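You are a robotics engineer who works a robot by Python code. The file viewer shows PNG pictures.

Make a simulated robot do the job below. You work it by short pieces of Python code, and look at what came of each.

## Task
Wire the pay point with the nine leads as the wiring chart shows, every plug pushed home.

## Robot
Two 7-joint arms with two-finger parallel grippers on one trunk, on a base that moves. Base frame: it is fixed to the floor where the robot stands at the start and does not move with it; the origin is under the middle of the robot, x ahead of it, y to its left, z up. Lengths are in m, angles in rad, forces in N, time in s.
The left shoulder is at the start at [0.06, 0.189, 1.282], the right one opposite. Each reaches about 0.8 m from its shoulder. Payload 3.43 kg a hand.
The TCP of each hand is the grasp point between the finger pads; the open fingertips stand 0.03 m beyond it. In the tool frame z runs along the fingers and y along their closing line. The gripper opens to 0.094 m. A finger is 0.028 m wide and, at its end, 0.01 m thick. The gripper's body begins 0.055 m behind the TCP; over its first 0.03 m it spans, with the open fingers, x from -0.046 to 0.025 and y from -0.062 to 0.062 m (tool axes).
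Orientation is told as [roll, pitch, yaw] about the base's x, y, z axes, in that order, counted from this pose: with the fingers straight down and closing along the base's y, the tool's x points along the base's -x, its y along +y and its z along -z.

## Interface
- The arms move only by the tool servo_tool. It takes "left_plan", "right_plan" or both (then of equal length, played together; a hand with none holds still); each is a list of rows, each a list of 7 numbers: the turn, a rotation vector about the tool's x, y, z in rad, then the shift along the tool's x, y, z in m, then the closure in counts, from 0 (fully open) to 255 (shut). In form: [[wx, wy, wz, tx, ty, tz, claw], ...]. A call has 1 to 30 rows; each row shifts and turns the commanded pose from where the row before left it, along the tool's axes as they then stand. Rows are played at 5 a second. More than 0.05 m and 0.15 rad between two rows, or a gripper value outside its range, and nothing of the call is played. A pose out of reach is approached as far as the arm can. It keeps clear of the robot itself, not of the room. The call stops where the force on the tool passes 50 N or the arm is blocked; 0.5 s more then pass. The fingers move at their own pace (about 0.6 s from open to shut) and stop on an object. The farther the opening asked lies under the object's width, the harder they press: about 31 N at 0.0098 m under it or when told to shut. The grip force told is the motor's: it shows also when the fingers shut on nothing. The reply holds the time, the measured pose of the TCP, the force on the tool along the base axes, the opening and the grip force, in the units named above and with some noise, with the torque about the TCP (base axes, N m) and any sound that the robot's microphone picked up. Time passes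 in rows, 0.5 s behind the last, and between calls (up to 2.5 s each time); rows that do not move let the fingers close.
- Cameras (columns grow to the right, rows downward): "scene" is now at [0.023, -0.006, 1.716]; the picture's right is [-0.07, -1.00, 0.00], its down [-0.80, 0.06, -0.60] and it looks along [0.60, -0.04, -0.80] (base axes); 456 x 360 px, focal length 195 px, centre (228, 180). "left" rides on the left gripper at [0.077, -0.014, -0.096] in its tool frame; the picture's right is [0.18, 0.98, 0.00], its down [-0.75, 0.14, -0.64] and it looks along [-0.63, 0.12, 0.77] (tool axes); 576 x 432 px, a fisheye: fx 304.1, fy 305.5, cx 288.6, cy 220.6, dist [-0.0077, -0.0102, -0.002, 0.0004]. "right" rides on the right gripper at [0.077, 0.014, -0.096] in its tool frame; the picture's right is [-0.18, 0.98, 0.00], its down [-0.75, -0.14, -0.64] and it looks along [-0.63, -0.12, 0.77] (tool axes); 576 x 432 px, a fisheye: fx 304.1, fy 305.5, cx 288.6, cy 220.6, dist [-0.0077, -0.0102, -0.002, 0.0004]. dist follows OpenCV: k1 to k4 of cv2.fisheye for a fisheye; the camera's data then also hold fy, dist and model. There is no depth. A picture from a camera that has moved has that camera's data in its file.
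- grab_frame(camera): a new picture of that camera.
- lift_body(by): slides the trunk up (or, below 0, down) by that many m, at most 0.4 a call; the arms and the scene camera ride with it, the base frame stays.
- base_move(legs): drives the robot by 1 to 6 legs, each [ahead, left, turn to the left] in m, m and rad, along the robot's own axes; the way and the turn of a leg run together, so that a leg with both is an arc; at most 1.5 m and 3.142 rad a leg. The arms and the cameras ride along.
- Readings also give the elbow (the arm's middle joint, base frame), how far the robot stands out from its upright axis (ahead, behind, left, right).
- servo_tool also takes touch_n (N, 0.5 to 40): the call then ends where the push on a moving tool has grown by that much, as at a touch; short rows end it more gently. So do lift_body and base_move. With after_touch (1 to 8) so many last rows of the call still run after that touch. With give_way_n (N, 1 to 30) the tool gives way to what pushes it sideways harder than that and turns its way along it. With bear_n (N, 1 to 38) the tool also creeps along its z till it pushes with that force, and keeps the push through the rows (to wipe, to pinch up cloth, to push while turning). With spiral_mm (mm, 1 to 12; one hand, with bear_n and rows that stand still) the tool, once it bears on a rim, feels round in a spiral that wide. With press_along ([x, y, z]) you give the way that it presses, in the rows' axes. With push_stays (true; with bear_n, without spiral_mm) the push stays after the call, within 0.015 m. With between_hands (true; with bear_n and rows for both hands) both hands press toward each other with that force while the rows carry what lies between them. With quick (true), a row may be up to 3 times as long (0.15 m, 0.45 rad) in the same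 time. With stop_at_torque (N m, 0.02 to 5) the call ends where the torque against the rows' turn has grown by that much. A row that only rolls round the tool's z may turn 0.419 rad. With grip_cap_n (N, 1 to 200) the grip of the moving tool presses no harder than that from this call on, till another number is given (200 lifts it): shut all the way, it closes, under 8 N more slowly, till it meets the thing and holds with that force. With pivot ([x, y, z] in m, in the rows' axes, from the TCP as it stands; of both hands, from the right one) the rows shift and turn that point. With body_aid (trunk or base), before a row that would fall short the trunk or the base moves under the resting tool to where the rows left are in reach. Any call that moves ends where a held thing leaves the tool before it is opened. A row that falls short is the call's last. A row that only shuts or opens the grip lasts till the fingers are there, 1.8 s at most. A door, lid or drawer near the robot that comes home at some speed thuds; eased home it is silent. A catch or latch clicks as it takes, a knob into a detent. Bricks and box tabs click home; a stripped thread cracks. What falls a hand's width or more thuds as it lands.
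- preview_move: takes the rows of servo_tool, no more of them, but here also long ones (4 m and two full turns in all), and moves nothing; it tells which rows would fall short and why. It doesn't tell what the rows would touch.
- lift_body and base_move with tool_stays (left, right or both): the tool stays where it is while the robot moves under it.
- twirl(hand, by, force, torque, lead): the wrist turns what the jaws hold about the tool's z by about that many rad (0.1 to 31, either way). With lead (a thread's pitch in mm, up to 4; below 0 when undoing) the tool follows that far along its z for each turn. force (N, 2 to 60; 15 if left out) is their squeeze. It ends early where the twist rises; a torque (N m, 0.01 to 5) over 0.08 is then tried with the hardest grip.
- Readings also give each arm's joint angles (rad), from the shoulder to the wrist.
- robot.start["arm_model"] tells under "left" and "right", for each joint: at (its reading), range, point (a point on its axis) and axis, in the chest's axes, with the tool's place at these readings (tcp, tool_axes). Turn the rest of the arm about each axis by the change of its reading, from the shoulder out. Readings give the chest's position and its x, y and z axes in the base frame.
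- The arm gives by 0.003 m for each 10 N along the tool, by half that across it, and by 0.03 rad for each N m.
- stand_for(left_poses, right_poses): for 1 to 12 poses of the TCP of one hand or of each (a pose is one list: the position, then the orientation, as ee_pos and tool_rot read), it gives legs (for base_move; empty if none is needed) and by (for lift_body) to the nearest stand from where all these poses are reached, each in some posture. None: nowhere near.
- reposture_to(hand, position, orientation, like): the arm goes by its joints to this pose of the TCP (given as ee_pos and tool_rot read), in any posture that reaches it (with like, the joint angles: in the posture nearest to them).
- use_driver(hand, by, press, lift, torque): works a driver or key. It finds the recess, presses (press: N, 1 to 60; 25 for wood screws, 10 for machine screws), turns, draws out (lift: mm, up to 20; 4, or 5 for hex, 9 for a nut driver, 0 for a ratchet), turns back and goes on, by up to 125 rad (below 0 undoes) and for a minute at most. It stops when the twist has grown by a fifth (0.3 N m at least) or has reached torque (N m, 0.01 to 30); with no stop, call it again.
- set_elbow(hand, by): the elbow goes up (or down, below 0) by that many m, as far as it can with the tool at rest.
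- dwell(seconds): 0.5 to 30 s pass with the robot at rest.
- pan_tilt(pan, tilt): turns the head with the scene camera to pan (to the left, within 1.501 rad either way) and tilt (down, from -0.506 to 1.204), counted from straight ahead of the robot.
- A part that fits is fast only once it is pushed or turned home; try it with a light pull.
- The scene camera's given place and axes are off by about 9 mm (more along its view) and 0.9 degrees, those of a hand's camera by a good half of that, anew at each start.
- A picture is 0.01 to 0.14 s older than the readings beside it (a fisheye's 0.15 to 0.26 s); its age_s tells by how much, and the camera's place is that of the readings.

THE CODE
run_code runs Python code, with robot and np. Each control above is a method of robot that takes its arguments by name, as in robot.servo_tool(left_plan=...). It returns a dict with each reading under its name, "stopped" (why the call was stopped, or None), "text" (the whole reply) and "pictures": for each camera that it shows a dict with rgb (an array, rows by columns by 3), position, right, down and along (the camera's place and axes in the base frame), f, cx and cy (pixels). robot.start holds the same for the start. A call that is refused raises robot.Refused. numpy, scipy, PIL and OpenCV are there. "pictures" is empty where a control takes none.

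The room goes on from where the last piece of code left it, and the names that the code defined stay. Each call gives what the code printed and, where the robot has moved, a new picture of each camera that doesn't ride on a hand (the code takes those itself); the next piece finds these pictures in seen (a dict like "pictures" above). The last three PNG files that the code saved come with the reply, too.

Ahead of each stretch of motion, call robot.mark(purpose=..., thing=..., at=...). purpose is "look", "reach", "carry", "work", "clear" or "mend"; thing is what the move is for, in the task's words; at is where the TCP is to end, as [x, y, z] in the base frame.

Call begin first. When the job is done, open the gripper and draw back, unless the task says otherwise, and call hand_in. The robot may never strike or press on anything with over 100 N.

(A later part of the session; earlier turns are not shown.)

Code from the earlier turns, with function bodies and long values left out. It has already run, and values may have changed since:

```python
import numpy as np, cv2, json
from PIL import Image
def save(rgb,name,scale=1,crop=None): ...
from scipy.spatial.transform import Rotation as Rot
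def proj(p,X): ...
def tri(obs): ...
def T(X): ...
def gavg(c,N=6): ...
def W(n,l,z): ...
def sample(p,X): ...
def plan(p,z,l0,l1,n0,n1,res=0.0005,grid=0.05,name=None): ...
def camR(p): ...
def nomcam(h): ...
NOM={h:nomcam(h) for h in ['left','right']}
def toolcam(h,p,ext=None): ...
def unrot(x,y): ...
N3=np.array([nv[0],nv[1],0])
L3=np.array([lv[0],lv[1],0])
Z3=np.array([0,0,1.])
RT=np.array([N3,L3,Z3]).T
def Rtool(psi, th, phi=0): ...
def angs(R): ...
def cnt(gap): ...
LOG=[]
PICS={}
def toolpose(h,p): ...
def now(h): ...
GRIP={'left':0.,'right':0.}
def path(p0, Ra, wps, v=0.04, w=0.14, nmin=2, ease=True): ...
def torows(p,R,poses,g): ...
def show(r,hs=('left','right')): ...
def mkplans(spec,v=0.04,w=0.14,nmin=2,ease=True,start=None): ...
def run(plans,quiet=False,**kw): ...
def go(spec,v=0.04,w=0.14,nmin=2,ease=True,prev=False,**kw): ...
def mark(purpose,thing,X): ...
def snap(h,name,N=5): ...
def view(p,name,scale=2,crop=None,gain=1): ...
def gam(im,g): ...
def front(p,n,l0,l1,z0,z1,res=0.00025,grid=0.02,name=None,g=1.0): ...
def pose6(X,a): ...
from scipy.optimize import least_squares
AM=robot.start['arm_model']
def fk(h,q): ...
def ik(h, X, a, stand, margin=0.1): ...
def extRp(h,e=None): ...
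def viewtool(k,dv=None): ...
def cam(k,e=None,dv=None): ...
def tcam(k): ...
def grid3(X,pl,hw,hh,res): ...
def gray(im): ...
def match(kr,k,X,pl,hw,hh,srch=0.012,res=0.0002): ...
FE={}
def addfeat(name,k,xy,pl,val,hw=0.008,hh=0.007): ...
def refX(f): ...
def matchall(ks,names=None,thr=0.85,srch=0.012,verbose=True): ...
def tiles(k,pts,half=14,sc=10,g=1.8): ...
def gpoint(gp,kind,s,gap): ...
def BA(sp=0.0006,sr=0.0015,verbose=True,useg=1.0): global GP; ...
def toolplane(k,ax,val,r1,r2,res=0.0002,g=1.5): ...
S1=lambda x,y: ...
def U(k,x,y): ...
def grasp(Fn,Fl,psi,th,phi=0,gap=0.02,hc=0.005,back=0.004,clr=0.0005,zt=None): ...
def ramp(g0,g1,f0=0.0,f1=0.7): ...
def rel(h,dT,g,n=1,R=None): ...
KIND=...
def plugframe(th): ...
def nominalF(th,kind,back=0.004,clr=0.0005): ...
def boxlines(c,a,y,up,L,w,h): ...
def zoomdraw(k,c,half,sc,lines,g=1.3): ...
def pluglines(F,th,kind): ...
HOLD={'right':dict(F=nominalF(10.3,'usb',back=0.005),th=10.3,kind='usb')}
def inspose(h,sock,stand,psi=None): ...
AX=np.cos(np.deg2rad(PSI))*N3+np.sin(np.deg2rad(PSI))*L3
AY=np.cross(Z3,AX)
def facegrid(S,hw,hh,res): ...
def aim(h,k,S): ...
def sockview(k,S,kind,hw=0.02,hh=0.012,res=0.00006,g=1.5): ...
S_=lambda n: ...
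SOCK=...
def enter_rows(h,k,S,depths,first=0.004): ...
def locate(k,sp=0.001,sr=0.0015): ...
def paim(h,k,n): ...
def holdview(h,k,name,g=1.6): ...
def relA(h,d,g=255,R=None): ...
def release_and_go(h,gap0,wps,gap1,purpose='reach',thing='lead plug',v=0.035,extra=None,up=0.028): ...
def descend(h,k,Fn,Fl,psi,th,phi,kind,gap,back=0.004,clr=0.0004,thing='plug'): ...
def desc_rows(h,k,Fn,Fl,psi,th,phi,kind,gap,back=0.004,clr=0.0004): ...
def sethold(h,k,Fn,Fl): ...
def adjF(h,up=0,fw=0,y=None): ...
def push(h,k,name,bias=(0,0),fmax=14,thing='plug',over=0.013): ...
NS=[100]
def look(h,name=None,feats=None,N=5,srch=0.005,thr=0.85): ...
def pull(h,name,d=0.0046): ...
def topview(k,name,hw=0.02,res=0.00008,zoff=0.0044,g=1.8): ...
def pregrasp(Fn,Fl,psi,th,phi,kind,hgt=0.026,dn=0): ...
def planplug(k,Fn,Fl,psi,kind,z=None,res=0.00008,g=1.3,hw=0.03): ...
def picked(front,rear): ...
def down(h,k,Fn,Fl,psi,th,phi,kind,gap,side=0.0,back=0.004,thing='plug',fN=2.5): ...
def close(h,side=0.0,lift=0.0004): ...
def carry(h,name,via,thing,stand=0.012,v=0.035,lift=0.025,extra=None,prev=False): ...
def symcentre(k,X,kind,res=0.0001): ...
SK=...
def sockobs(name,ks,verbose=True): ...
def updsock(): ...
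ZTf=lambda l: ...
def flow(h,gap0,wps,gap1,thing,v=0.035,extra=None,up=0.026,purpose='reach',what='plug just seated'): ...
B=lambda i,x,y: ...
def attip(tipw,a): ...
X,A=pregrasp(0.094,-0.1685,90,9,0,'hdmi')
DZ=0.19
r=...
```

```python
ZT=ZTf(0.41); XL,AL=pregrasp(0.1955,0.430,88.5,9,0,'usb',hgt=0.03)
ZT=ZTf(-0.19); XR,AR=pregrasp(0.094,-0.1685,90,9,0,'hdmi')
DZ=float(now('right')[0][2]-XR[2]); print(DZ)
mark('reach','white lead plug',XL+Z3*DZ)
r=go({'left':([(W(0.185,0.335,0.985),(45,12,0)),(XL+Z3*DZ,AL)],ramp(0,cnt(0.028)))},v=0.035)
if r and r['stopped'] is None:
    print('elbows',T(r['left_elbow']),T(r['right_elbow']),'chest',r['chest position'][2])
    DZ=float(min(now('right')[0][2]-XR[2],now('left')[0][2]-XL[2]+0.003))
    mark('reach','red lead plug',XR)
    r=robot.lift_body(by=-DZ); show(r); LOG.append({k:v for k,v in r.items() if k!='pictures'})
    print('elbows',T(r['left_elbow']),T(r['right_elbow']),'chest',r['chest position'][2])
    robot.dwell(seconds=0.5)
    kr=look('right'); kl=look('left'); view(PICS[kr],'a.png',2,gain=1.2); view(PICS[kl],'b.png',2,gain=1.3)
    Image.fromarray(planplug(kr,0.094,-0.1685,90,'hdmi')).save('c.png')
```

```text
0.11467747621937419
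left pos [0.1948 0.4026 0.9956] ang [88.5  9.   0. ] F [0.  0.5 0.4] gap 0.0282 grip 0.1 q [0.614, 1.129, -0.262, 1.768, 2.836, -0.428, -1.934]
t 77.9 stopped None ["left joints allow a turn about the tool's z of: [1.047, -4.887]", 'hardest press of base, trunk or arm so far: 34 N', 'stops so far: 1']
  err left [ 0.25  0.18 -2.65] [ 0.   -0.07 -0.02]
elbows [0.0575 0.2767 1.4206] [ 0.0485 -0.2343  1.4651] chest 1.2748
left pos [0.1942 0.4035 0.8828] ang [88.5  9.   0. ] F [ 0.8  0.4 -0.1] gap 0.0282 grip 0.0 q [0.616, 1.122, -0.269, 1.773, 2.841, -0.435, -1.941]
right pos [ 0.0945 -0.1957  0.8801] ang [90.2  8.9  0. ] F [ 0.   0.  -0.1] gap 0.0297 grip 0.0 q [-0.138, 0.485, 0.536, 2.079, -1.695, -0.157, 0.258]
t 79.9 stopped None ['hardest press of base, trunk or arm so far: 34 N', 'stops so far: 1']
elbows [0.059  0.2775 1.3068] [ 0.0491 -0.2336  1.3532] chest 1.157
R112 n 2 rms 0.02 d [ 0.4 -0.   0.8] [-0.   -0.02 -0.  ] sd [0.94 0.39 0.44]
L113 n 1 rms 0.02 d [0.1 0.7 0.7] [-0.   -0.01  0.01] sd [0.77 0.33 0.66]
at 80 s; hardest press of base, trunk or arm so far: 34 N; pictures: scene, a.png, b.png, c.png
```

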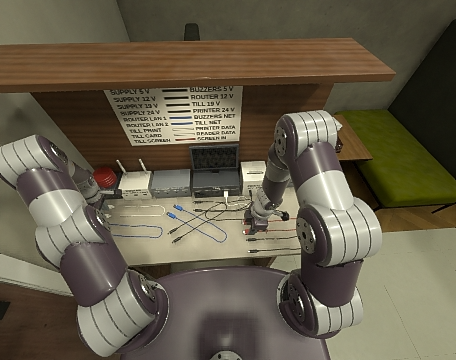

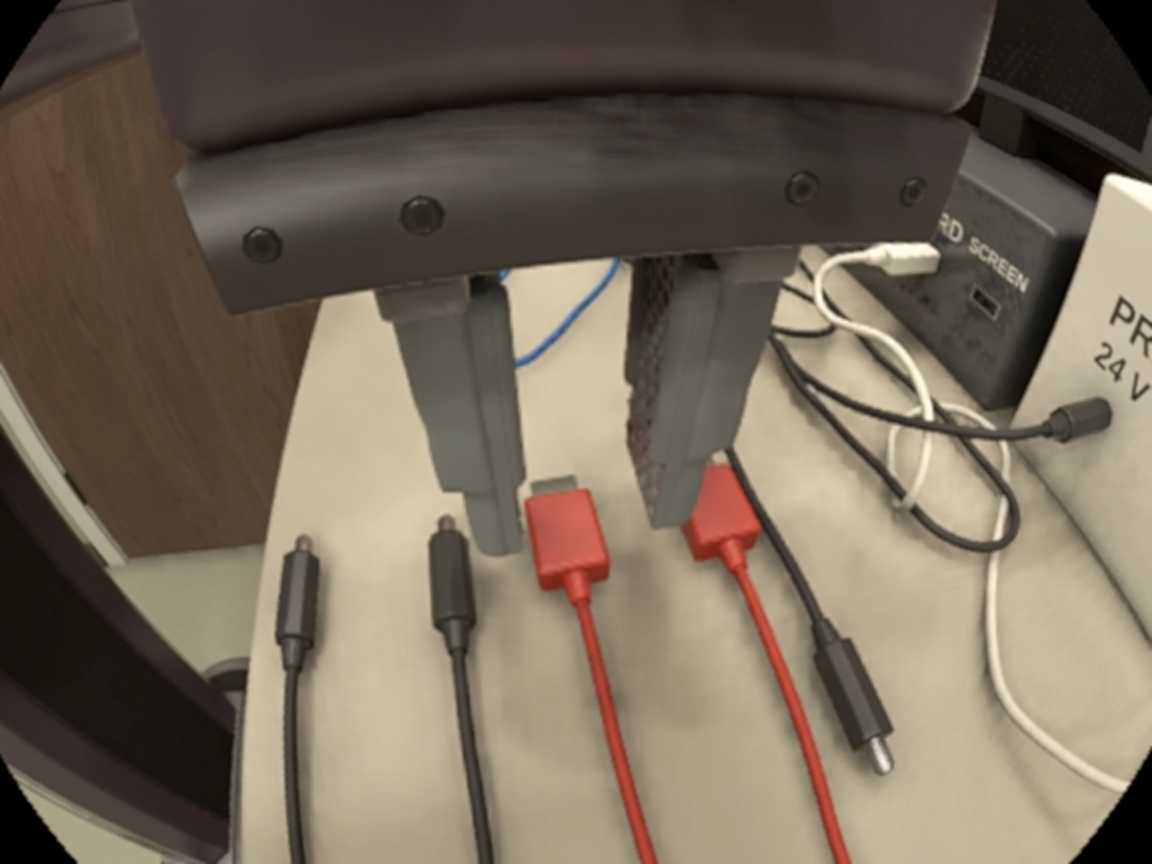

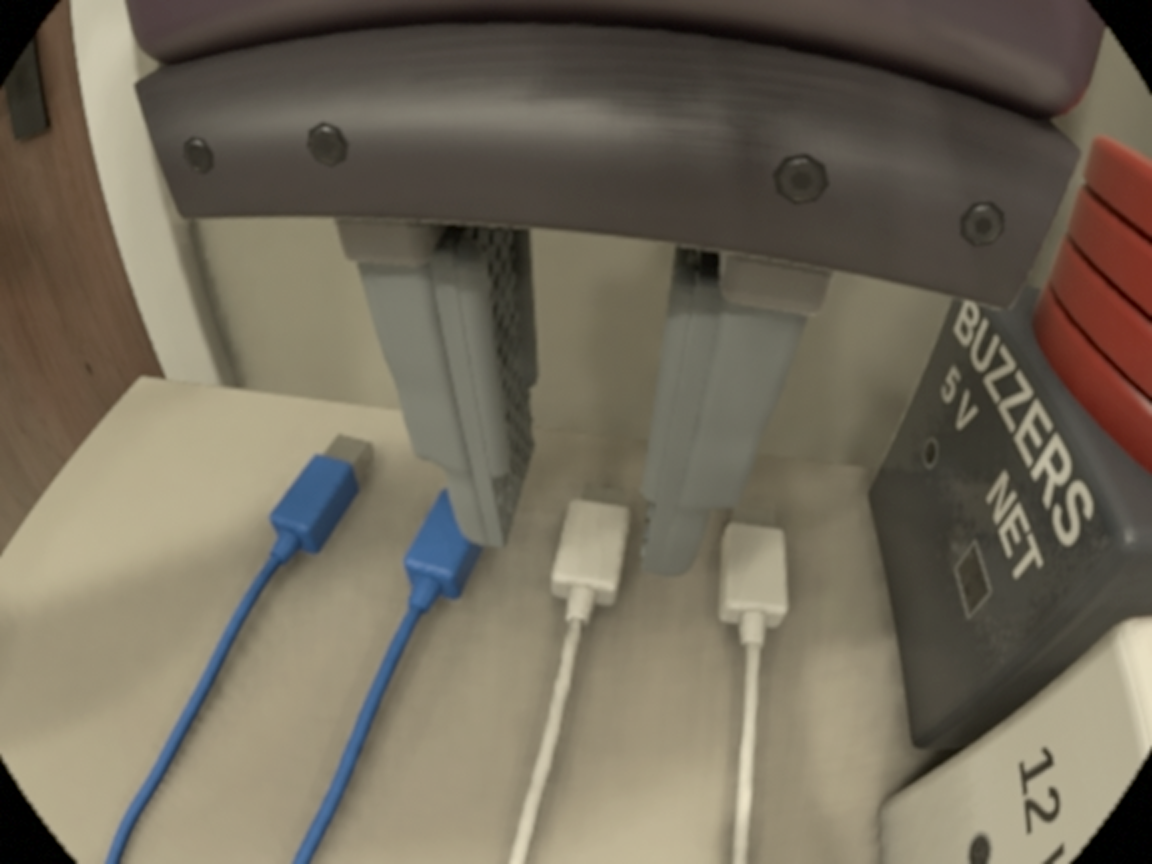

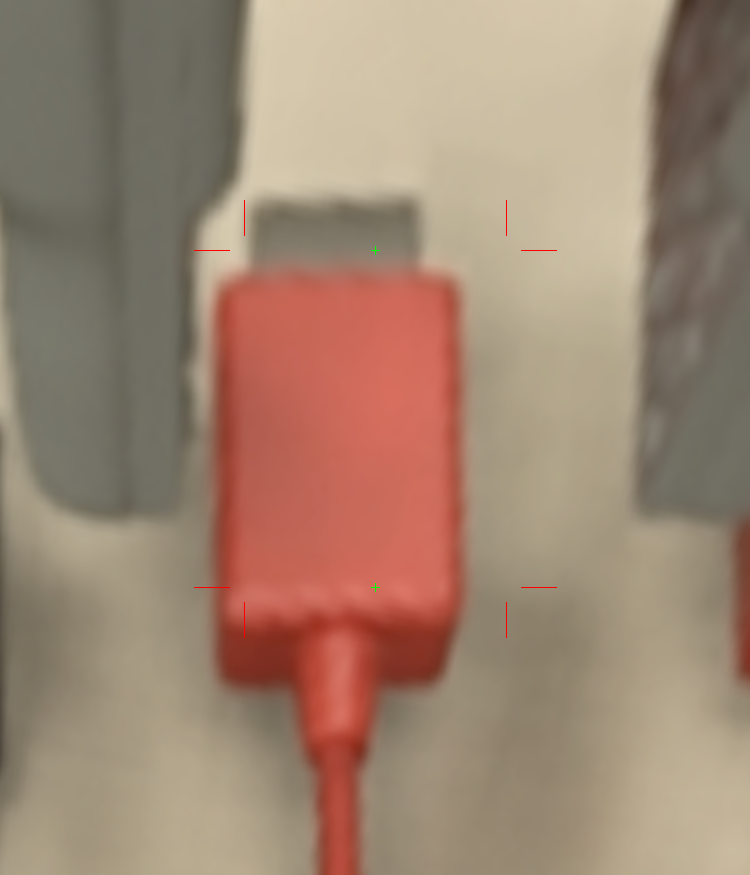

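```python
ps=gavg('scene',10); save(ps['rgb'],'c.png',8,(100,80,250,150))
KIND['hdmi'].update(w=0.020,h=0.010,nl=0.008,nw=0.0137)
def settle(h,g=None,n=1): return [[0,0,0,0,0,0,GRIP[h] if g is None else g]]*n
def status(r=None):
    r=r or LOG[-1]; out=[]
    for h in ('left','right'):
        e=T(r[h+'_elbow']); out.append('%s elbow n %.3f z %.3f shelf %.3f J5 %.2f J6 %.2f'%(h,e[0],e[2],np.hypot(0.19-e[0],max(0,1.375-e[2],e[2]-1.395))-0.055,r[h+'_joint angles'][4],r[h+'_joint angles'][5]))
    print('chest %.3f'%r['chest position'][2],*out,sep=' | ')
Fn,Fl,psi=picked((340,272),(340,610))
k=down('right',kr,Fn,Fl,psi,9,0,'hdmi',0.029,thing='red lead plug'); status(); view(PICS[k],'a.png',4,(170,150,420,340),gain=1.2)
```

```text
F [ 0.0912 -0.1703  0.8301] psi 90.0 len 0.027
down: stopped in row 7 (right hand): reading-target [ 1.  -1.3 -0.2] F [0.5, 0.0, 0.1] q [-0.145, 0.449, 0.757, 1.911, -1.585, -0.155, 0.154]
R114 n 2 rms 0.06 d [-0.3  0.6  0.4] [-0.   -0.01  0.01] sd [0.94 0.39 0.37]
seen-target [ 0.9 -0.5  0.4] tips over counter 0.5 mm ang [90.2  8.8 -0. ]
chest 1.157 | left elbow n 0.059 z 1.307 shelf 0.093 J5 2.84 J6 -0.43 | right elbow n 0.049 z 1.325 shelf 0.095 J5 -1.58 J6 -0.15
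at 83 s; hardest press of base, trunk or arm so far: 34 N; pictures: scene, c.png, a.png
```

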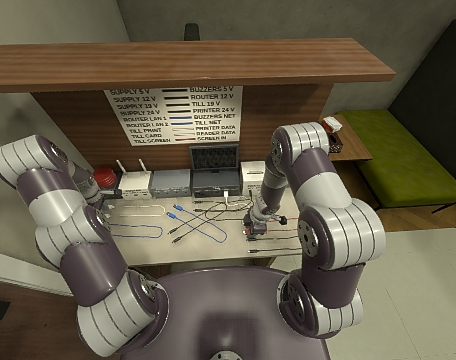

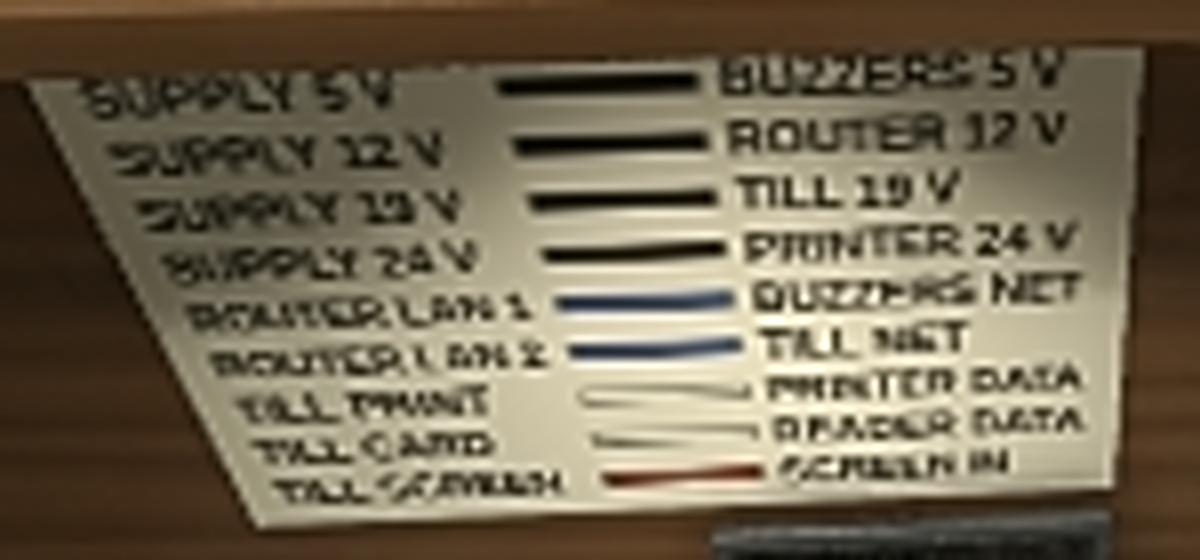

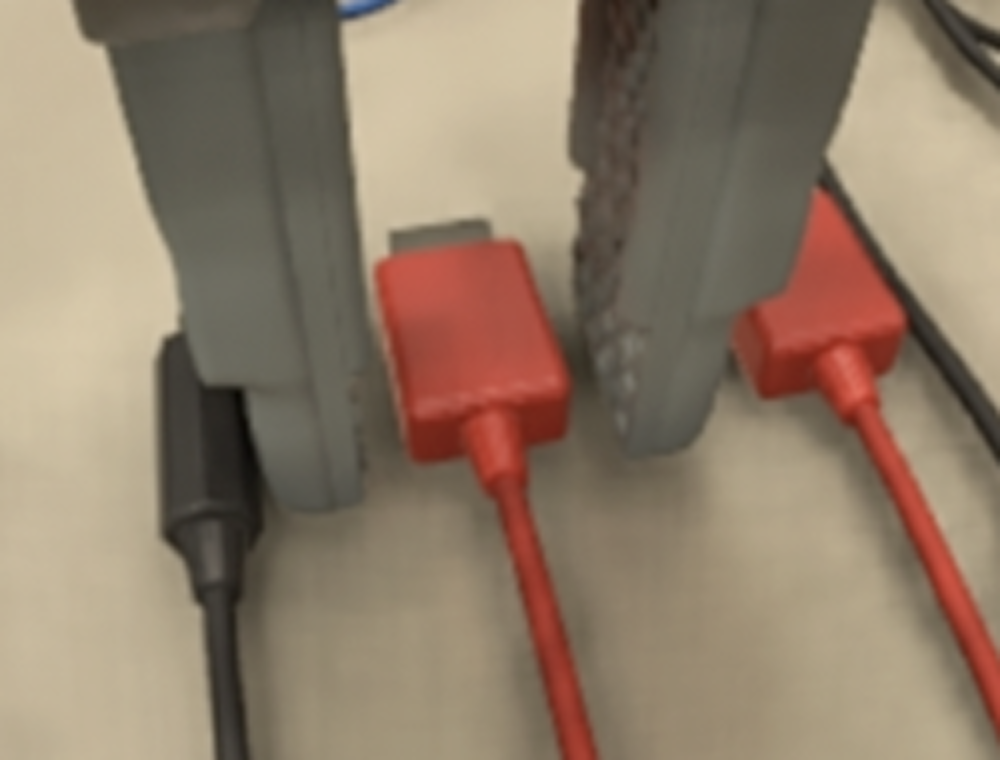

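```python
k=close('right'); holdview('right',k,'b.png',g=1.2)
def chestT(r=None):
    r=r or LOG[-1]; return np.array(r['chest position']),np.array(r['chest axes']).T
def fkw(h,q,r=None):
    c,Rc=chestT(r); p,R,pts=fk(h,q); return c+Rc@p,Rc@R,[c+Rc@x for x in pts]
def ikw(h,X,A,tilt=None,q0=None,j3=0.5):
    R=Rtool(*A); rg=np.array(AM[h]['range'])
    q0=np.array(q0 if q0 is not None else [0,0.9,0.3,1.3,0,0.5,0],float)
    def f(q):
        pp,RR,pts=fkw(h,q); return np.r_[pp-X,0.2*Rot.from_matrix(R.T@RR).as_rotvec(),0.002*(q[2]-j3)]
    s=least_squares(f,q0,bounds=(rg[:,0]+.05,rg[:,1]-.05)); return s.x,float(np.linalg.norm(s.fun[:6]))
def simj(h,qa,qb,n=8):
    for f in np.linspace(0,1,n+1):
        p,R,pts=fkw(h,qa+(qb-qa)*f); print(round(f,2),'tip',T(p+0.03*R[:,2]).round(3),'ang',angs(R).round(0),'cam',T(p+R@NOM[h][1]).round(3),'elbow',T(pts[3]).round(3))
qn=np.array(LOG[-1]['right_joint angles']); p,R=now('right'); print(T(fkw('right',qn)[0]),T(p))
qa,e=ikw('right',p+Z3*0.045,tuple(angs(R)),q0=qn,j3=qn[2]-0.3); print(qa,e)
X,A=inspose('right',SOCK['SCREEN IN'],0.075); X=X+Z3*0.005; print(T(X))
qb,e=ikw('right',X,A,j3=0.4); print(qb,e); simj('right',qa,qb)
```

```text
gap 0.0187 grip 31.4 F [0.8, 0.0, 0.1] None
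[ 0.0921 -0.1938  0.8525] [ 0.0923 -0.194   0.8521]
[-0.1451  0.469   0.4523  2.1543 -1.8539 -0.159   0.4258] 2.9863592410550812e-09
[ 0.197  -0.4125  0.894 ]
[ 0.4081  0.6275  0.3999  1.7604  0.2986  0.2227 -0.7151] 1.3367813050633837e-09
0.0 tip [ 0.092 -0.189  0.867] ang [90.  9.  0.] cam [ 0.079 -0.285  0.98 ] elbow [ 0.041 -0.232  1.367]
0.12 tip [ 0.129 -0.216  0.866] ang [79.  8. -4.] cam [ 0.09  -0.303  0.979] elbow [ 0.046 -0.247  1.364]
0.25 tip [ 0.157 -0.248  0.865] ang [67.  7. -7.] cam [ 0.097 -0.322  0.979] elbow [ 0.05  -0.263  1.36 ]
0.38 tip [ 0.176 -0.284  0.865] ang [56.  6. -9.] cam [ 0.1   -0.34   0.979] elbow [ 0.053 -0.278  1.357]
0.5 tip [ 0.187 -0.319  0.865] ang [44.  5. -9.] cam [ 0.101 -0.357  0.979] elbow [ 0.055 -0.295  1.353]
0.62 tip [ 0.191 -0.349  0.865] ang [33.  5. -9.] cam [ 0.1   -0.371  0.979] elbow [ 0.056 -0.311  1.35 ]
0.75 tip [ 0.193 -0.375  0.864] ang [22.  6. -7.] cam [ 0.099 -0.383  0.978] elbow [ 0.055 -0.328  1.346]
0.88 tip [ 0.195 -0.395  0.863] ang [11.  7. -4.] cam [ 0.101 -0.392  0.978] elbow [ 0.053 -0.345  1.342]
1.0 tip [ 0.202 -0.412  0.864] ang [ 1.  9. -0.] cam [ 0.106 -0.4    0.977] elbow [ 0.05  -0.362  1.338]
at 84 s; hardest press of base, trunk or arm so far: 34 N; pictures: scene, b.png
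```

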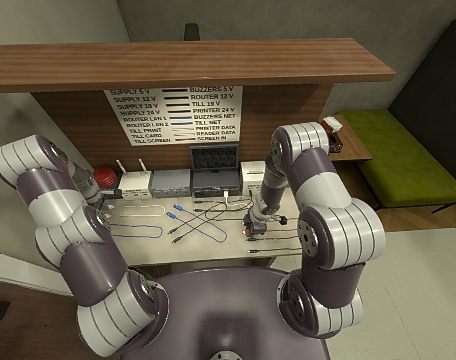

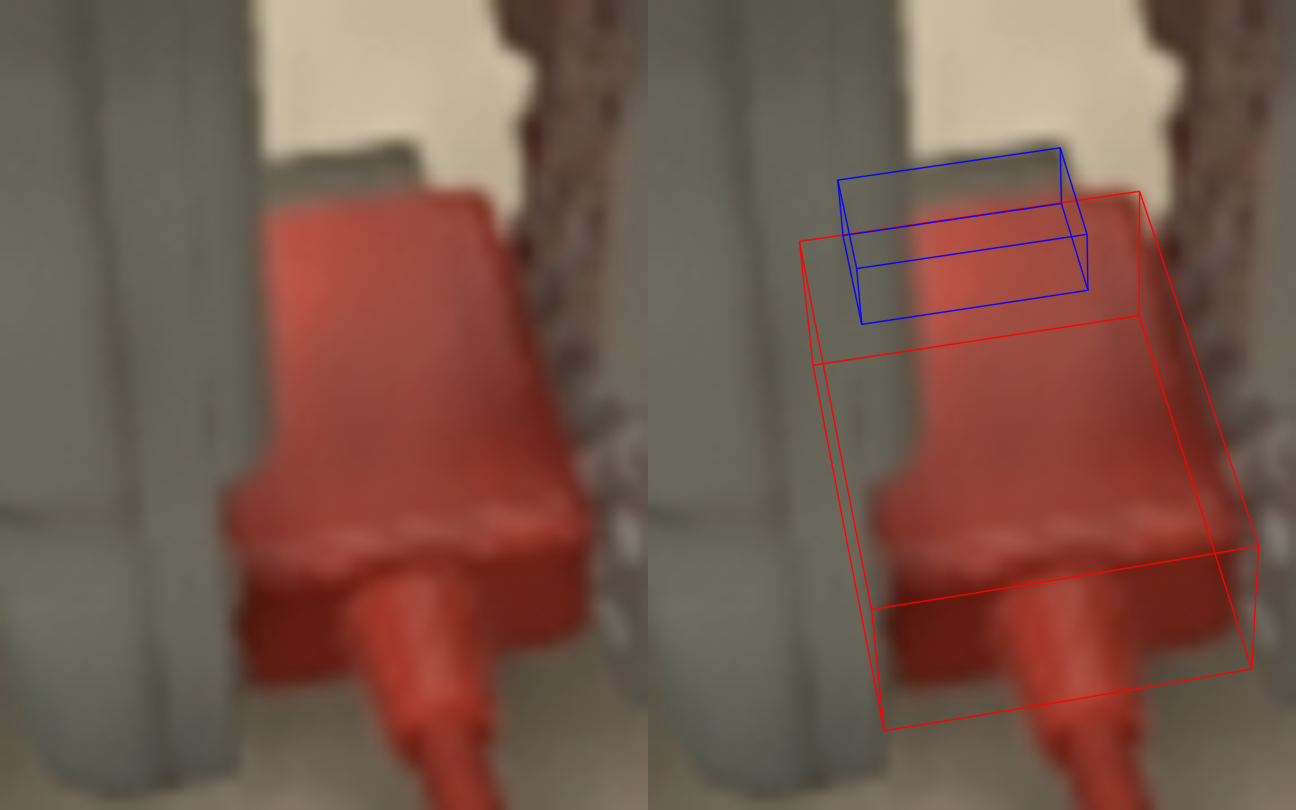

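```python
KIND['hdmi'].update(L=0.026,w=0.019)
X,A=inspose('right',SOCK['SCREEN IN'],0.06); X=X+Z3*0.018
qb,e=ikw('right',X,A,j3=0.8); print(qb,e)
mark('carry','red lead plug to SCREEN IN',X)
p,R=now('right'); r=go({'right':([(p+Z3*0.058-L3*0.01,tuple(angs(R)))],255)},v=0.03)
qa=np.array(r['right_joint angles']); simj('right',qa,qb)
```

```text
[ 0.392   0.4053  0.7999  1.4201  0.1701  0.3796 -0.5657] 4.678809072373653e-09
right pos [ 0.0913 -0.2038  0.9115] ang [90.2  8.9  0.1] F [-0.4  0.2  0. ] gap 0.0187 grip 30.8 q [-0.108, 0.541, 0.234, 2.306, -1.854, -0.161, 0.387]
t 84.4 stopped None ["right joints allow a turn about the tool's z of: [2.793, -4.363]", 'hardest press of base, trunk or arm so far: 34 N', 'stops so far: 1']
  err right [-1.54  0.01  1.96] [-0.   -0.01  0.08]
0.0 tip [ 0.09  -0.199  0.882] ang [90.  9.  0.] cam [ 0.077 -0.295  0.995] elbow [ 0.04  -0.241  1.383]
0.12 tip [ 0.135 -0.229  0.879] ang [79.  7. -5.] cam [ 0.094 -0.313  0.994] elbow [ 0.043 -0.254  1.377]
0.25 tip [ 0.168 -0.265  0.879] ang [67.  5. -9.] cam [ 0.104 -0.333  0.994] elbow [ 0.045 -0.268  1.37 ]
0.38 tip [ 0.19  -0.303  0.879] ang [ 56.   4. -12.] cam [ 0.11  -0.352  0.994] elbow [ 0.046 -0.282  1.364]
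0.5 tip [ 0.201 -0.339  0.878] ang [ 44.   4. -13.] cam [ 0.112 -0.369  0.993] elbow [ 0.045 -0.296  1.357]
0.62 tip [ 0.205 -0.368  0.878] ang [ 32.   4. -12.] cam [ 0.112 -0.381  0.992] elbow [ 0.043 -0.31   1.35 ]
0.75 tip [ 0.206 -0.39   0.876] ang [ 21.   5. -10.] cam [ 0.112 -0.39   0.991] elbow [ 0.04  -0.323  1.343]
0.88 tip [ 0.209 -0.404  0.876] ang [11.  7. -6.] cam [ 0.115 -0.395  0.99 ] elbow [ 0.036 -0.337  1.335]
1.0 tip [ 0.217 -0.412  0.877] ang [1. 9. 0.] cam [ 0.121 -0.4    0.99 ] elbow [ 0.03  -0.349  1.328]
at 84 s; hardest press of base, trunk or arm so far: 34 N; pictures: scene
```

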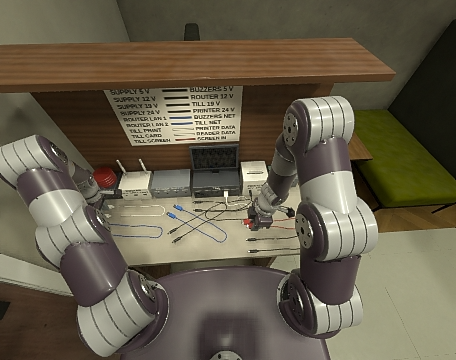

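```python
def repost(h,X,A,q):
    P=pose6(X,A); r=robot.reposture_to(hand=h,position=P[:3],orientation=P[3:],like=[float(x) for x in q])
    LOG.append({k:v for k,v in r.items() if k!='pictures'}); show(r,[h]); status(r); return r
_mk=mkplans
def mkplans(spec,v=0.04,w=0.14,nmin=2,ease=True,start=None):
    out=_mk(spec,v,w,nmin,ease,start)
    for k in out: out[k]=out[k]+[[0,0,0,0,0,0,out[k][-1][6]]]   # one still row, so that pictures are not stale
    return out
r=repost('right',X,A,qb)
if r['stopped'] is None:
    X,A=inspose('right',SOCK['SCREEN IN'],0.012)
    mark('carry','red lead plug to SCREEN IN',X)
    go({'right':([(X-AX*0.015+Z3*0.002,A),(X,A)],255)},v=0.025); status()
    k=look('right','SCREEN IN'); view(PICS[k],'a.png',2,gain=1.3); holdview('right',k,'b.png',g=1.4); Image.fromarray(sockview(k,S_('SCREEN IN'),'hdmi')).save('c.png')
```

```text
Traceback (most recent call last):
  File "code60", line 10, in <module>
    r=repost('right',X,A,qb)
  File "code60", line 3, in repost
    P=pose6(X,A); r=robot.reposture_to(hand=h,position=P[:3],orientation=P[3:],like=[float(x) for x in q])
                    ~~~~~~~~~~~~~~~~~~^^^^^^^^^^^^^^^^^^^^^^^^^^^^^^^^^^^^^^^^^^^^^^^^^^^^^^^^^^^^^^^^^^^^
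Refused: it found no way there; nothing moved
at 84 s; hardest press of base, trunk or arm so far: 34 N; pictures: scene
```

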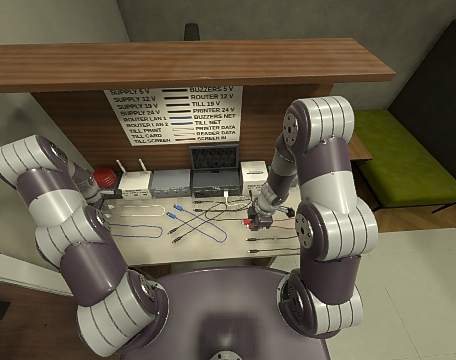

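```python
ok=False
for st,dz,j3 in [(0.09,0.02,0.8),(0.09,0.04,0.6),(0.12,0.05,0.7),(0.15,0.06,0.7)]:
    X,A=inspose('right',SOCK['SCREEN IN'],st); X=X+Z3*dz
    qb,e=ikw('right',X,A,j3=j3)
    try:
        r=repost('right',X,A,qb); ok=True; print(st,dz,qb); break
    except robot.Refused as ex: print(st,dz,ex)
```

```text
0.09 0.02 it found no way there; nothing moved
0.09 0.04 it found no way there; nothing moved
0.12 0.05 it found no way there; nothing moved
0.15 0.06 it found no way there; nothing moved
at 84 s; hardest press of base, trunk or arm so far: 34 N; pictures: scene
```

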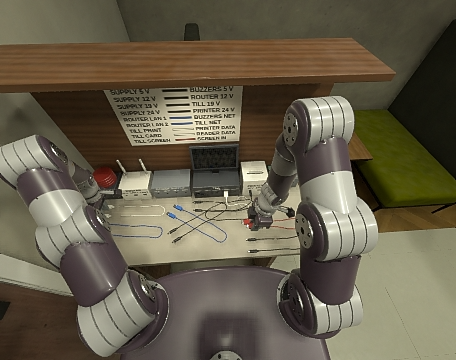

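```python
def branch_test(h,wps,v=0.035):
    # preview the path, then far-reaching poses leaning either way, which only the unflipped wrist can follow
    pl=_mk({h:(wps,GRIP[h])},v); rows=pl[h+'_plan']; X,A=wps[-1]
    sh=W(-0.175,0.114 if h=='left' else -0.264,X[2]); d=X-sh; az=np.rad2deg(np.arctan2(d@L3,d@N3)); Xf=sh+d/np.linalg.norm(d)*max(0.50,np.linalg.norm(d))
    ex=torows(X,Rtool(*A),[(Xf,Rtool(*A)),(Xf,Rtool(A[0],2,8)),(Xf,Rtool(A[0],2,-8))],[GRIP[h]]*3)
    t=robot.preview_move(**{h+'_plan':rows+ex})['text']; return len(rows),t[:170]
X,A=inspose('right',SOCK['SCREEN IN'],0.012)
cands={}
for th,ph in [(9,0),(12,-4),(13,-7),(16,-7),(16,-10)]:
    wps=[(W(0.125,-0.29,0.912),(25,th,ph)),(W(0.20,-0.385,0.903),(4,(th+9)/2,ph)),(X-AX*0.015+Z3*0.002,(A[0],A[1],ph*0.3)),(X,A)]
    cands[(th,ph)]=wps; print(th,ph,branch_test('right',wps))
```

```text
9 0 (16, 'right hand would fall short: row 15, 16, 17, 18, 19 (row 15: joint 5 at its end (1 is at the shoulder); short by 0.014 m and 0.017 rad; another posture of the arm reaches')
12 -4 (16, 'right hand would fall short: row 14, 15, 16, 17, 18, 19 (row 14: joint 5 at its end (1 is at the shoulder); short by 0.025 m and 0.035 rad; another posture of the arm rea')
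13 -7 (16, 'every row is in reach')
16 -7 (16, 'every row is in reach')
16 -10 (16, 'every row is in reach')
at 84 s; hardest press of base, trunk or arm so far: 34 N; pictures: scene
```

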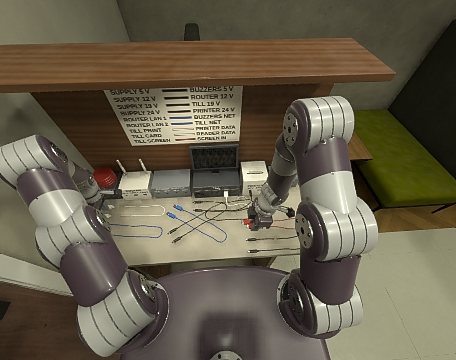

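```python
wps=cands[(16,-10)]
mark('carry','red lead plug to SCREEN IN',wps[-1][0])
go({'right':(wps,255)},v=0.035); status()
k=look('right','SCREEN IN'); view(PICS[k],'a.png',2,gain=1.3); holdview('right',k,'b.png',g=1.4); Image.fromarray(sockview(k,S_('SCREEN IN'),'hdmi')).save('c.png')
```

```text
right pos [ 0.2633 -0.413   0.886 ] ang [0.8 9.1 0.5] F [0.2 0.2 0.4] gap 0.0187 grip 30.8 q [0.351, 0.773, 0.354, 1.496, 0.175, 0.377, -0.527]
t 88.0 stopped None ["right joints allow a turn about the tool's z of: [3.491, -2.443]", 'hardest press of base, trunk or arm so far: 34 N', 'stops so far: 1']
  err right [ 2.44 -1.76 -2.07] [-0.07  0.12  0.36]
chest 1.159 | left elbow n 0.056 z 1.301 shelf 0.098 J5 2.84 J6 -0.43 | right elbow n 0.073 z 1.311 shelf 0.079 J5 0.17 J6 0.38
R116 n 2 rms 0.08 d [ 0.4 -1.4 -0.5] [-0.01  0.   -0.01] sd [0.83 0.19 0.59]
standoff 9.1 left -3.10 up -2.46 mm; yaw -0.08 pitch 0.12 roll 0.36
at 88 s; hardest press of base, trunk or arm so far: 34 N; pictures: scene, a.png, b.png, c.png
```

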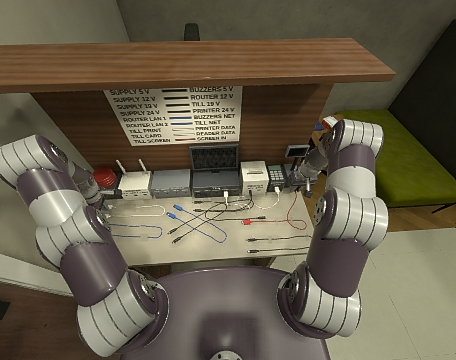

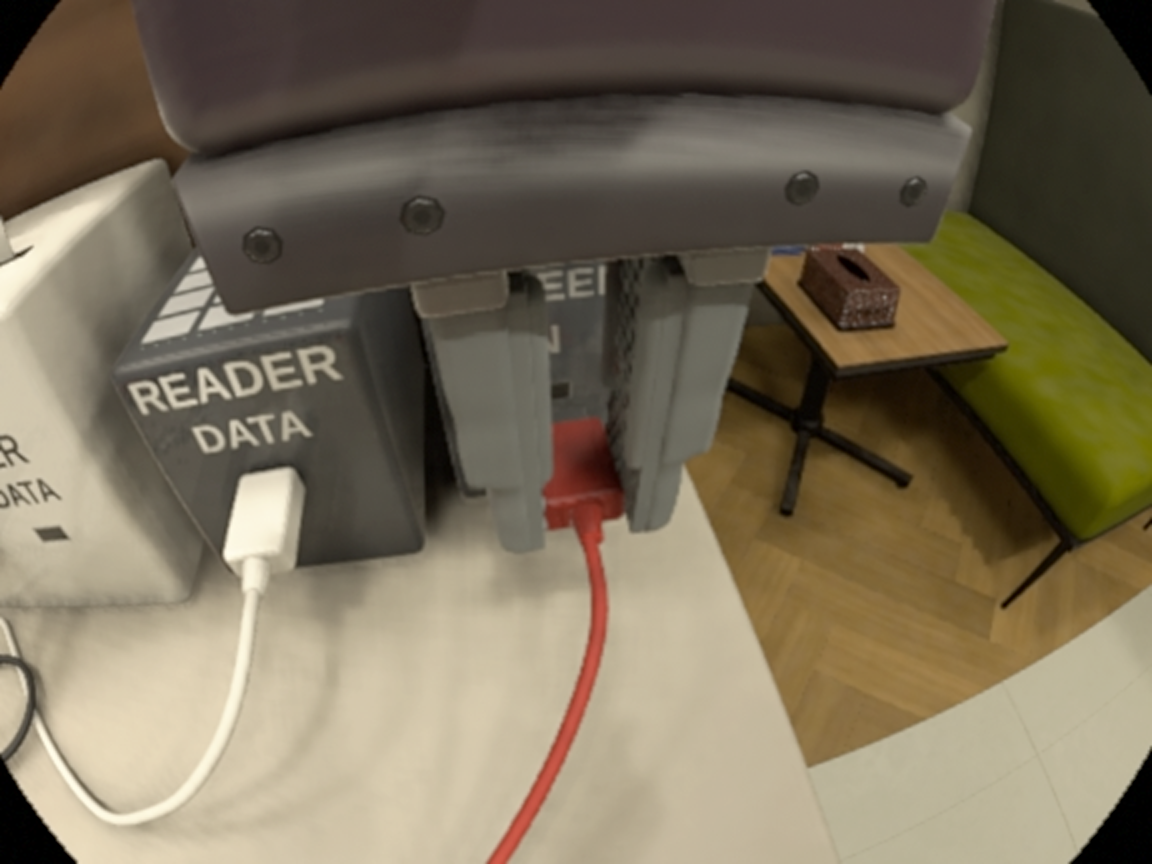

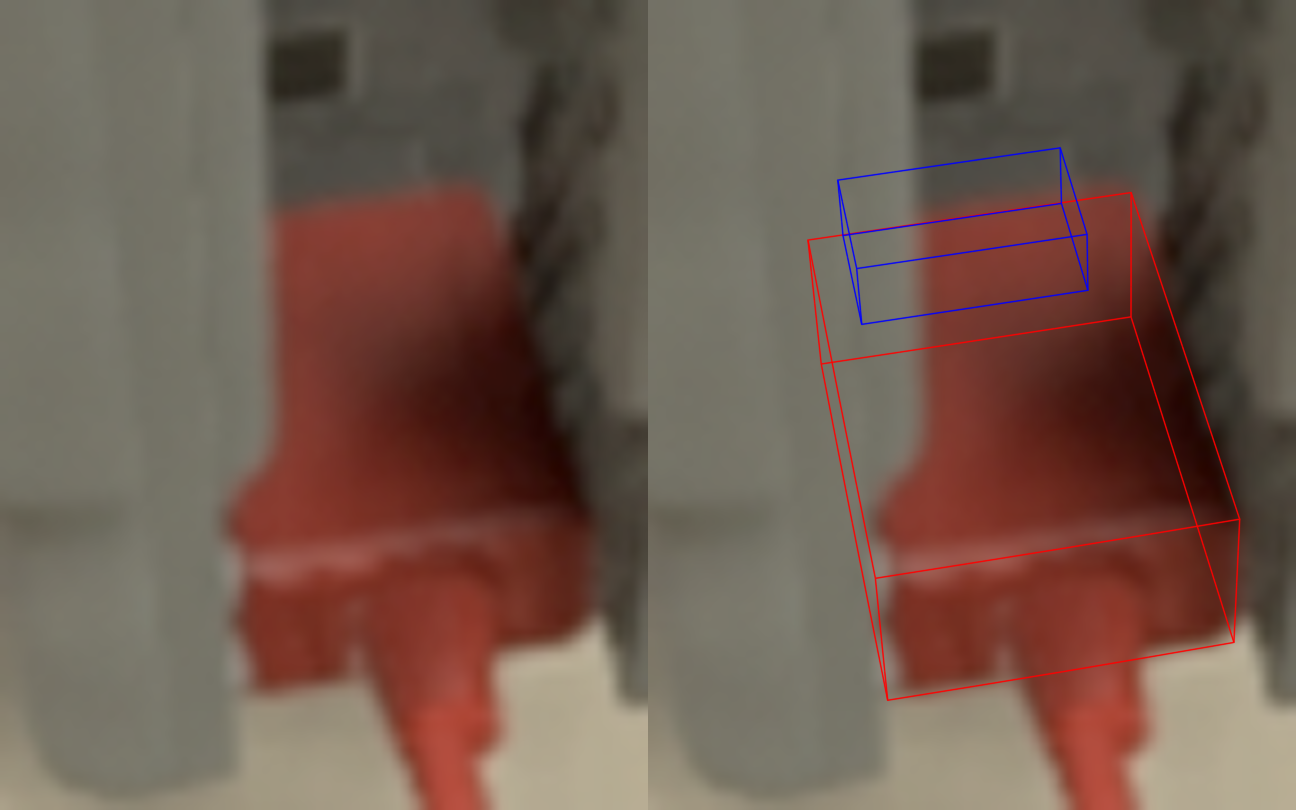

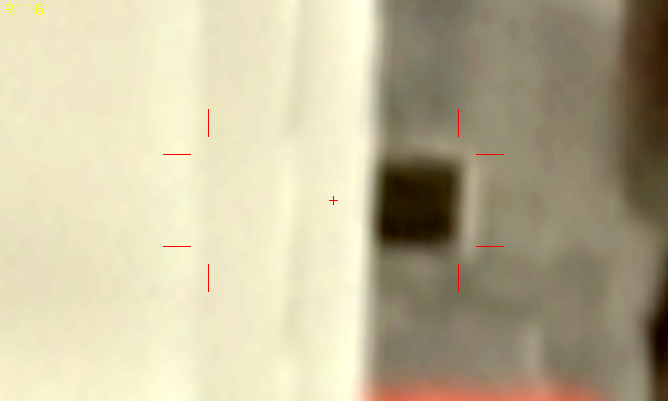

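```python
USED={'TILL CARD','READER DATA','PRINTER 24'}
def look(h,name=None,feats=None,N=5,srch=0.007,thr=0.86):
    NS[0]+=1; k=h[0].upper()+str(NS[0]); snap(h,k,N)
    fs=feats or [n for n,f in FE.items() if f.get('fixed',f['pl']=='f')]
    relook(k,fs,srch,thr)
    if name: paim(h,k,name)
    return k
def relook(k,fs=None,srch=0.007,thr=0.86):
    fs=fs or [n for n,f in FE.items() if f.get('fixed',f['pl']=='f')]
    matchall([k],fs,thr=thr,srch=srch,verbose=False)
    import io,contextlib
    with contextlib.redirect_stdout(io.StringIO()): locate(k)
    for n in SK:
        if n in USED or n not in FE: continue
        uv=proj(cam(k),S_(n)); FE[n]['obs'].pop(k,None)
        if not(12<uv[0]<564 and 12<uv[1]<420) or np.linalg.norm(S_(n)-cam(k)['position'])>0.3: continue
        X,c=symcentre(k,S_(n),SK[n])
        if c>0.9 and np.linalg.norm(X-S_(n))<0.0012 and gray(sample(cam(k),facegrid(X,0.009,0.006,0.0002))).std()>3 and not hidden(k,X): FE[n]['obs'][k]=proj(cam(k),X)
    locate(k)
def hidden(k,X):
    h=PICS[k]['cam']; p,R=viewtool(k); c=extRp(h)[1]; g=LOG[-1][h+'_finger_gap']
    for dy in(-0.009,0,0.009):
        Xt=R.T@(X+AY*dy-p)
        for f in np.linspace(0.2,1,60):
            q=c+(Xt-c)*f
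            if abs(q[0])<0.015 and q[2]<0.031 and g/2-0.001<abs(q[1])<g/2+0.018: return True
            if -0.046<q[0]<0.026 and q[2]<-0.053 and abs(q[1])<0.05: return True
    return False
addfeat('lREAD',k,(205,387),'f',.2820,.018,.007)
matchall(['R4','R5','R6','R7','R10','R108','R109','R111'],['lREAD'],thr=0.88,srch=0.005)
f=FE['lREAD']; f['X']=tri([(cam(kk),*uv) for kk,uv in f['obs'].items() if kk!=k])[0]; print(T(f['X']))
relook(k); adjF('right',up=0.0005,y=-0.0003); paim('right',k,'SCREEN IN')
push('right',k,'SCREEN IN',thing='red lead plug'); USED.add('SCREEN IN'); status()
k=look('right','SCREEN IN'); holdview('right',k,'b.png');
```

```text
lREAD ['R4:0.97', 'R7:0.92', 'R10:0.90', 'R108:0.96', 'R109:0.96', 'R111:0.95']
[ 0.2821 -0.3278  0.8952]
R116 n 4 rms 0.1 d [-0.8 -2.1  0.5] [0.   0.01 0.04] sd [0.48 0.13 0.32]
standoff 10.3 left -4.06 up -1.02 mm; yaw -0.03 pitch 0.12 roll 0.36
right pos [ 0.2716 -0.4079  0.8861] ang [ 1.1  8.  -0.1] F [-4.4 -1.8 -0.5] gap 0.0187 grip 30.0 q [0.326, 0.803, 0.333, 1.461, 0.117, 0.415, -0.45]
t 90.2 stopped stopped in row 8 (right hand): the force on the tool changed by as much as was asked; the commanded pose now lies on the row's line, as far along as the tool got ["right joints allow a turn about the tool's z of: [3.491, -2.443]", 'hardest press of base, trunk or arm so far: 34 N', 'stops so far: 1', "stopped in row 8 (right hand): the force on the tool changed by as much as was asked; the commanded pose now lies on the row's line, as far along as the tool got"]
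chest 1.159 | left elbow n 0.057 z 1.306 shelf 0.095 J5 2.84 J6 -0.43 | right elbow n 0.082 z 1.303 shelf 0.075 J5 0.12 J6 0.41
R117 n 3 rms 0.08 d [-0.  -1.1 -0. ] [-0.  0. -0.] sd [0.67 0.15 0.49]
standoff 0.3 left 2.32 up -2.81 mm; yaw -0.01 pitch -0.92 roll -0.09
at 90 s; hardest press of base, trunk or arm so far: 34 N; pictures: scene, b.png
```

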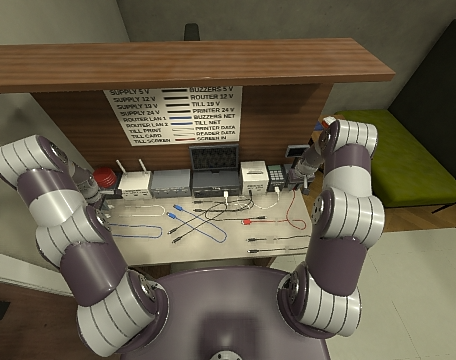

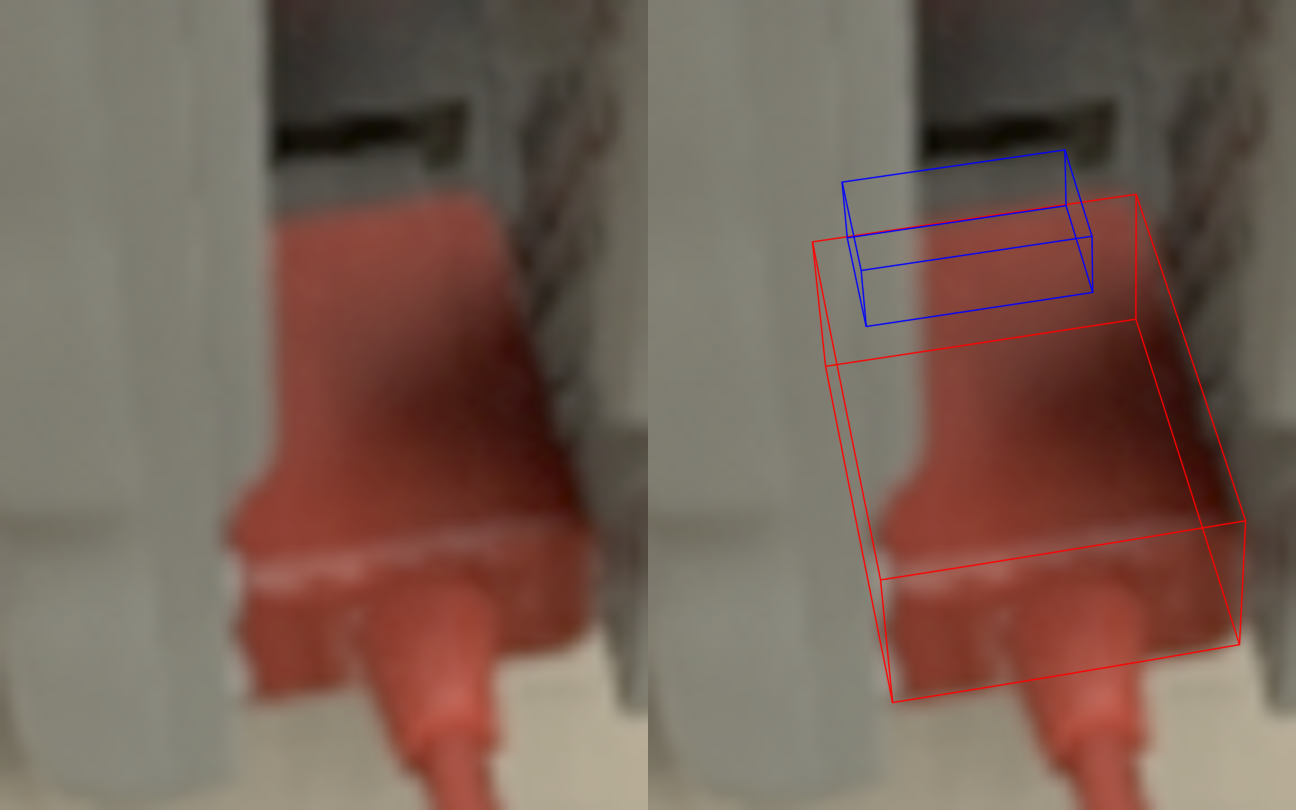

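```python
USED.discard('SCREEN IN')
R=viewtool(k)[1]
mark('mend','red lead plug at SCREEN IN',now('right')[0]-AX*0.002)
r=run({'right_plan':[relA('right',(-0.0045,0,0.0005),R=R),relA('right',(-0.0005,-0.0018,0.0012),R=R),relA('right',(0.001,0,0),R=R)]+settle('right',n=2)})
k=look('right','SCREEN IN'); holdview('right',k,'b.png'); Image.fromarray(sockview(k,S_('SCREEN IN'),'hdmi')).save('c.png')
```

```text
right pos [ 0.2698 -0.4088  0.888 ] ang [ 1.   8.9 -0.3] F [0.5 0.3 0.3] gap 0.0187 grip 30.7 q [0.333, 0.782, 0.344, 1.48, 0.138, 0.389, -0.478]
t 91.2 stopped None ["right joints allow a turn about the tool's z of: [3.491, -2.443]", 'hardest press of base, trunk or arm so far: 34 N', 'stops so far: 1']
R118 n 4 rms 0.14 d [-0.9 -2.6 -0.1] [ 0.06 -0.01  0.01] sd [0.48 0.12 0.34]
standoff 3.1 left -0.22 up 0.72 mm; yaw 0.11 pitch 0.01 roll -0.14
at 91 s; hardest press of base, trunk or arm so far: 34 N; pictures: scene, b.png, c.png
```

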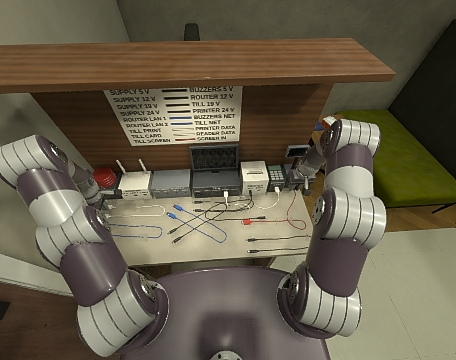

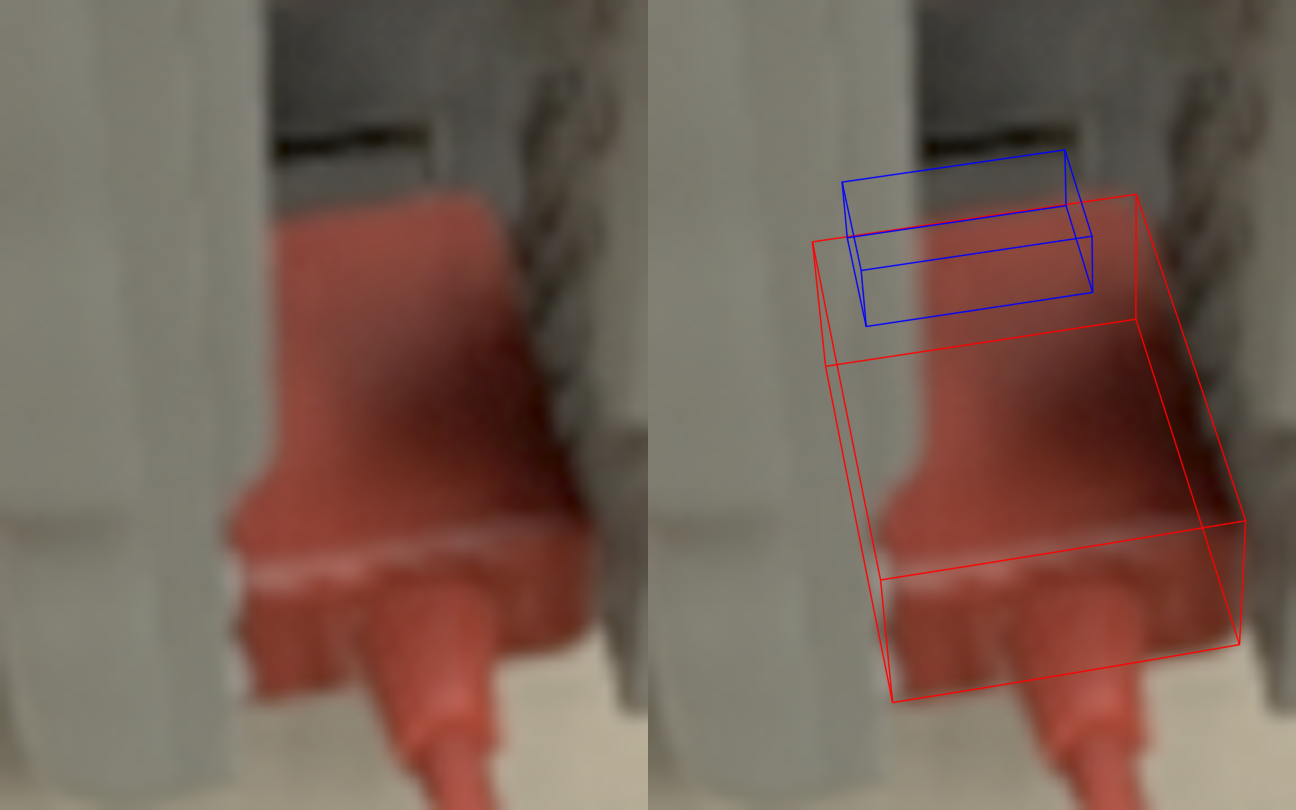

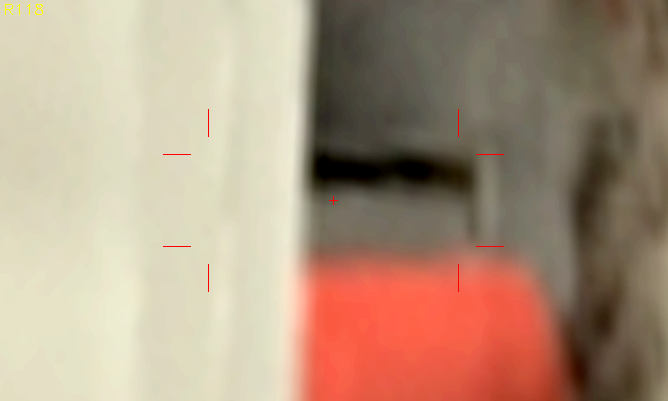

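```python
def shove(h,k,name,left=0.0,up=0.0,fmax=14,thing='plug',over=0.013):
    H=HOLD[h]; nl=KIND[H['kind']]['nl']; d0=aim(h,k,S_(name))[0]; R=viewtool(k)[1]
    n=int(np.ceil((d0+nl+over)/0.002))
    rows=[relA(h,(0.001,left,up),R=R)]+[relA(h,(0.002,0,0),R=R)]*n
    mark('work',thing+' into '+name,viewtool(k)[0]+AX*(d0+nl))
    r=run({h+'_plan':rows},touch_n=fmax,quiet=True)
    snapped='snap' in r['text']; print('push:',(r['stopped'] or 'no stop')[:20],[l for l in r['text'].split('\n') if 'heard' in l or 'leant' in l],'F',(RT.T@np.array(r[h+'_ft_force'])).round(1)); status()
    if snapped: USED.add(name)
    return look(h,name),snapped
k,ok=shove('right',k,'SCREEN IN',left=-0.0007,up=0.0,thing='red lead plug'); holdview('right',k,'b.png');
```

```text
push: stopped in row 11 (r ['heard: snap'] F [-4.4 -0.4 -0.3]
chest 1.157 | left elbow n 0.060 z 1.304 shelf 0.093 J5 2.84 J6 -0.43 | right elbow n 0.081 z 1.298 shelf 0.079 J5 0.10 J6 0.45
R119 n 4 rms 0.12 d [-0.6 -1.4  0.3] [ 0.06 -0.02 -0.  ] sd [0.44 0.13 0.34]
standoff -7.6 left -1.15 up -0.03 mm; yaw -0.16 pitch -0.95 roll -0.11
at 94 s; hardest press of base, trunk or arm so far: 34 N; pictures: scene, b.png
```

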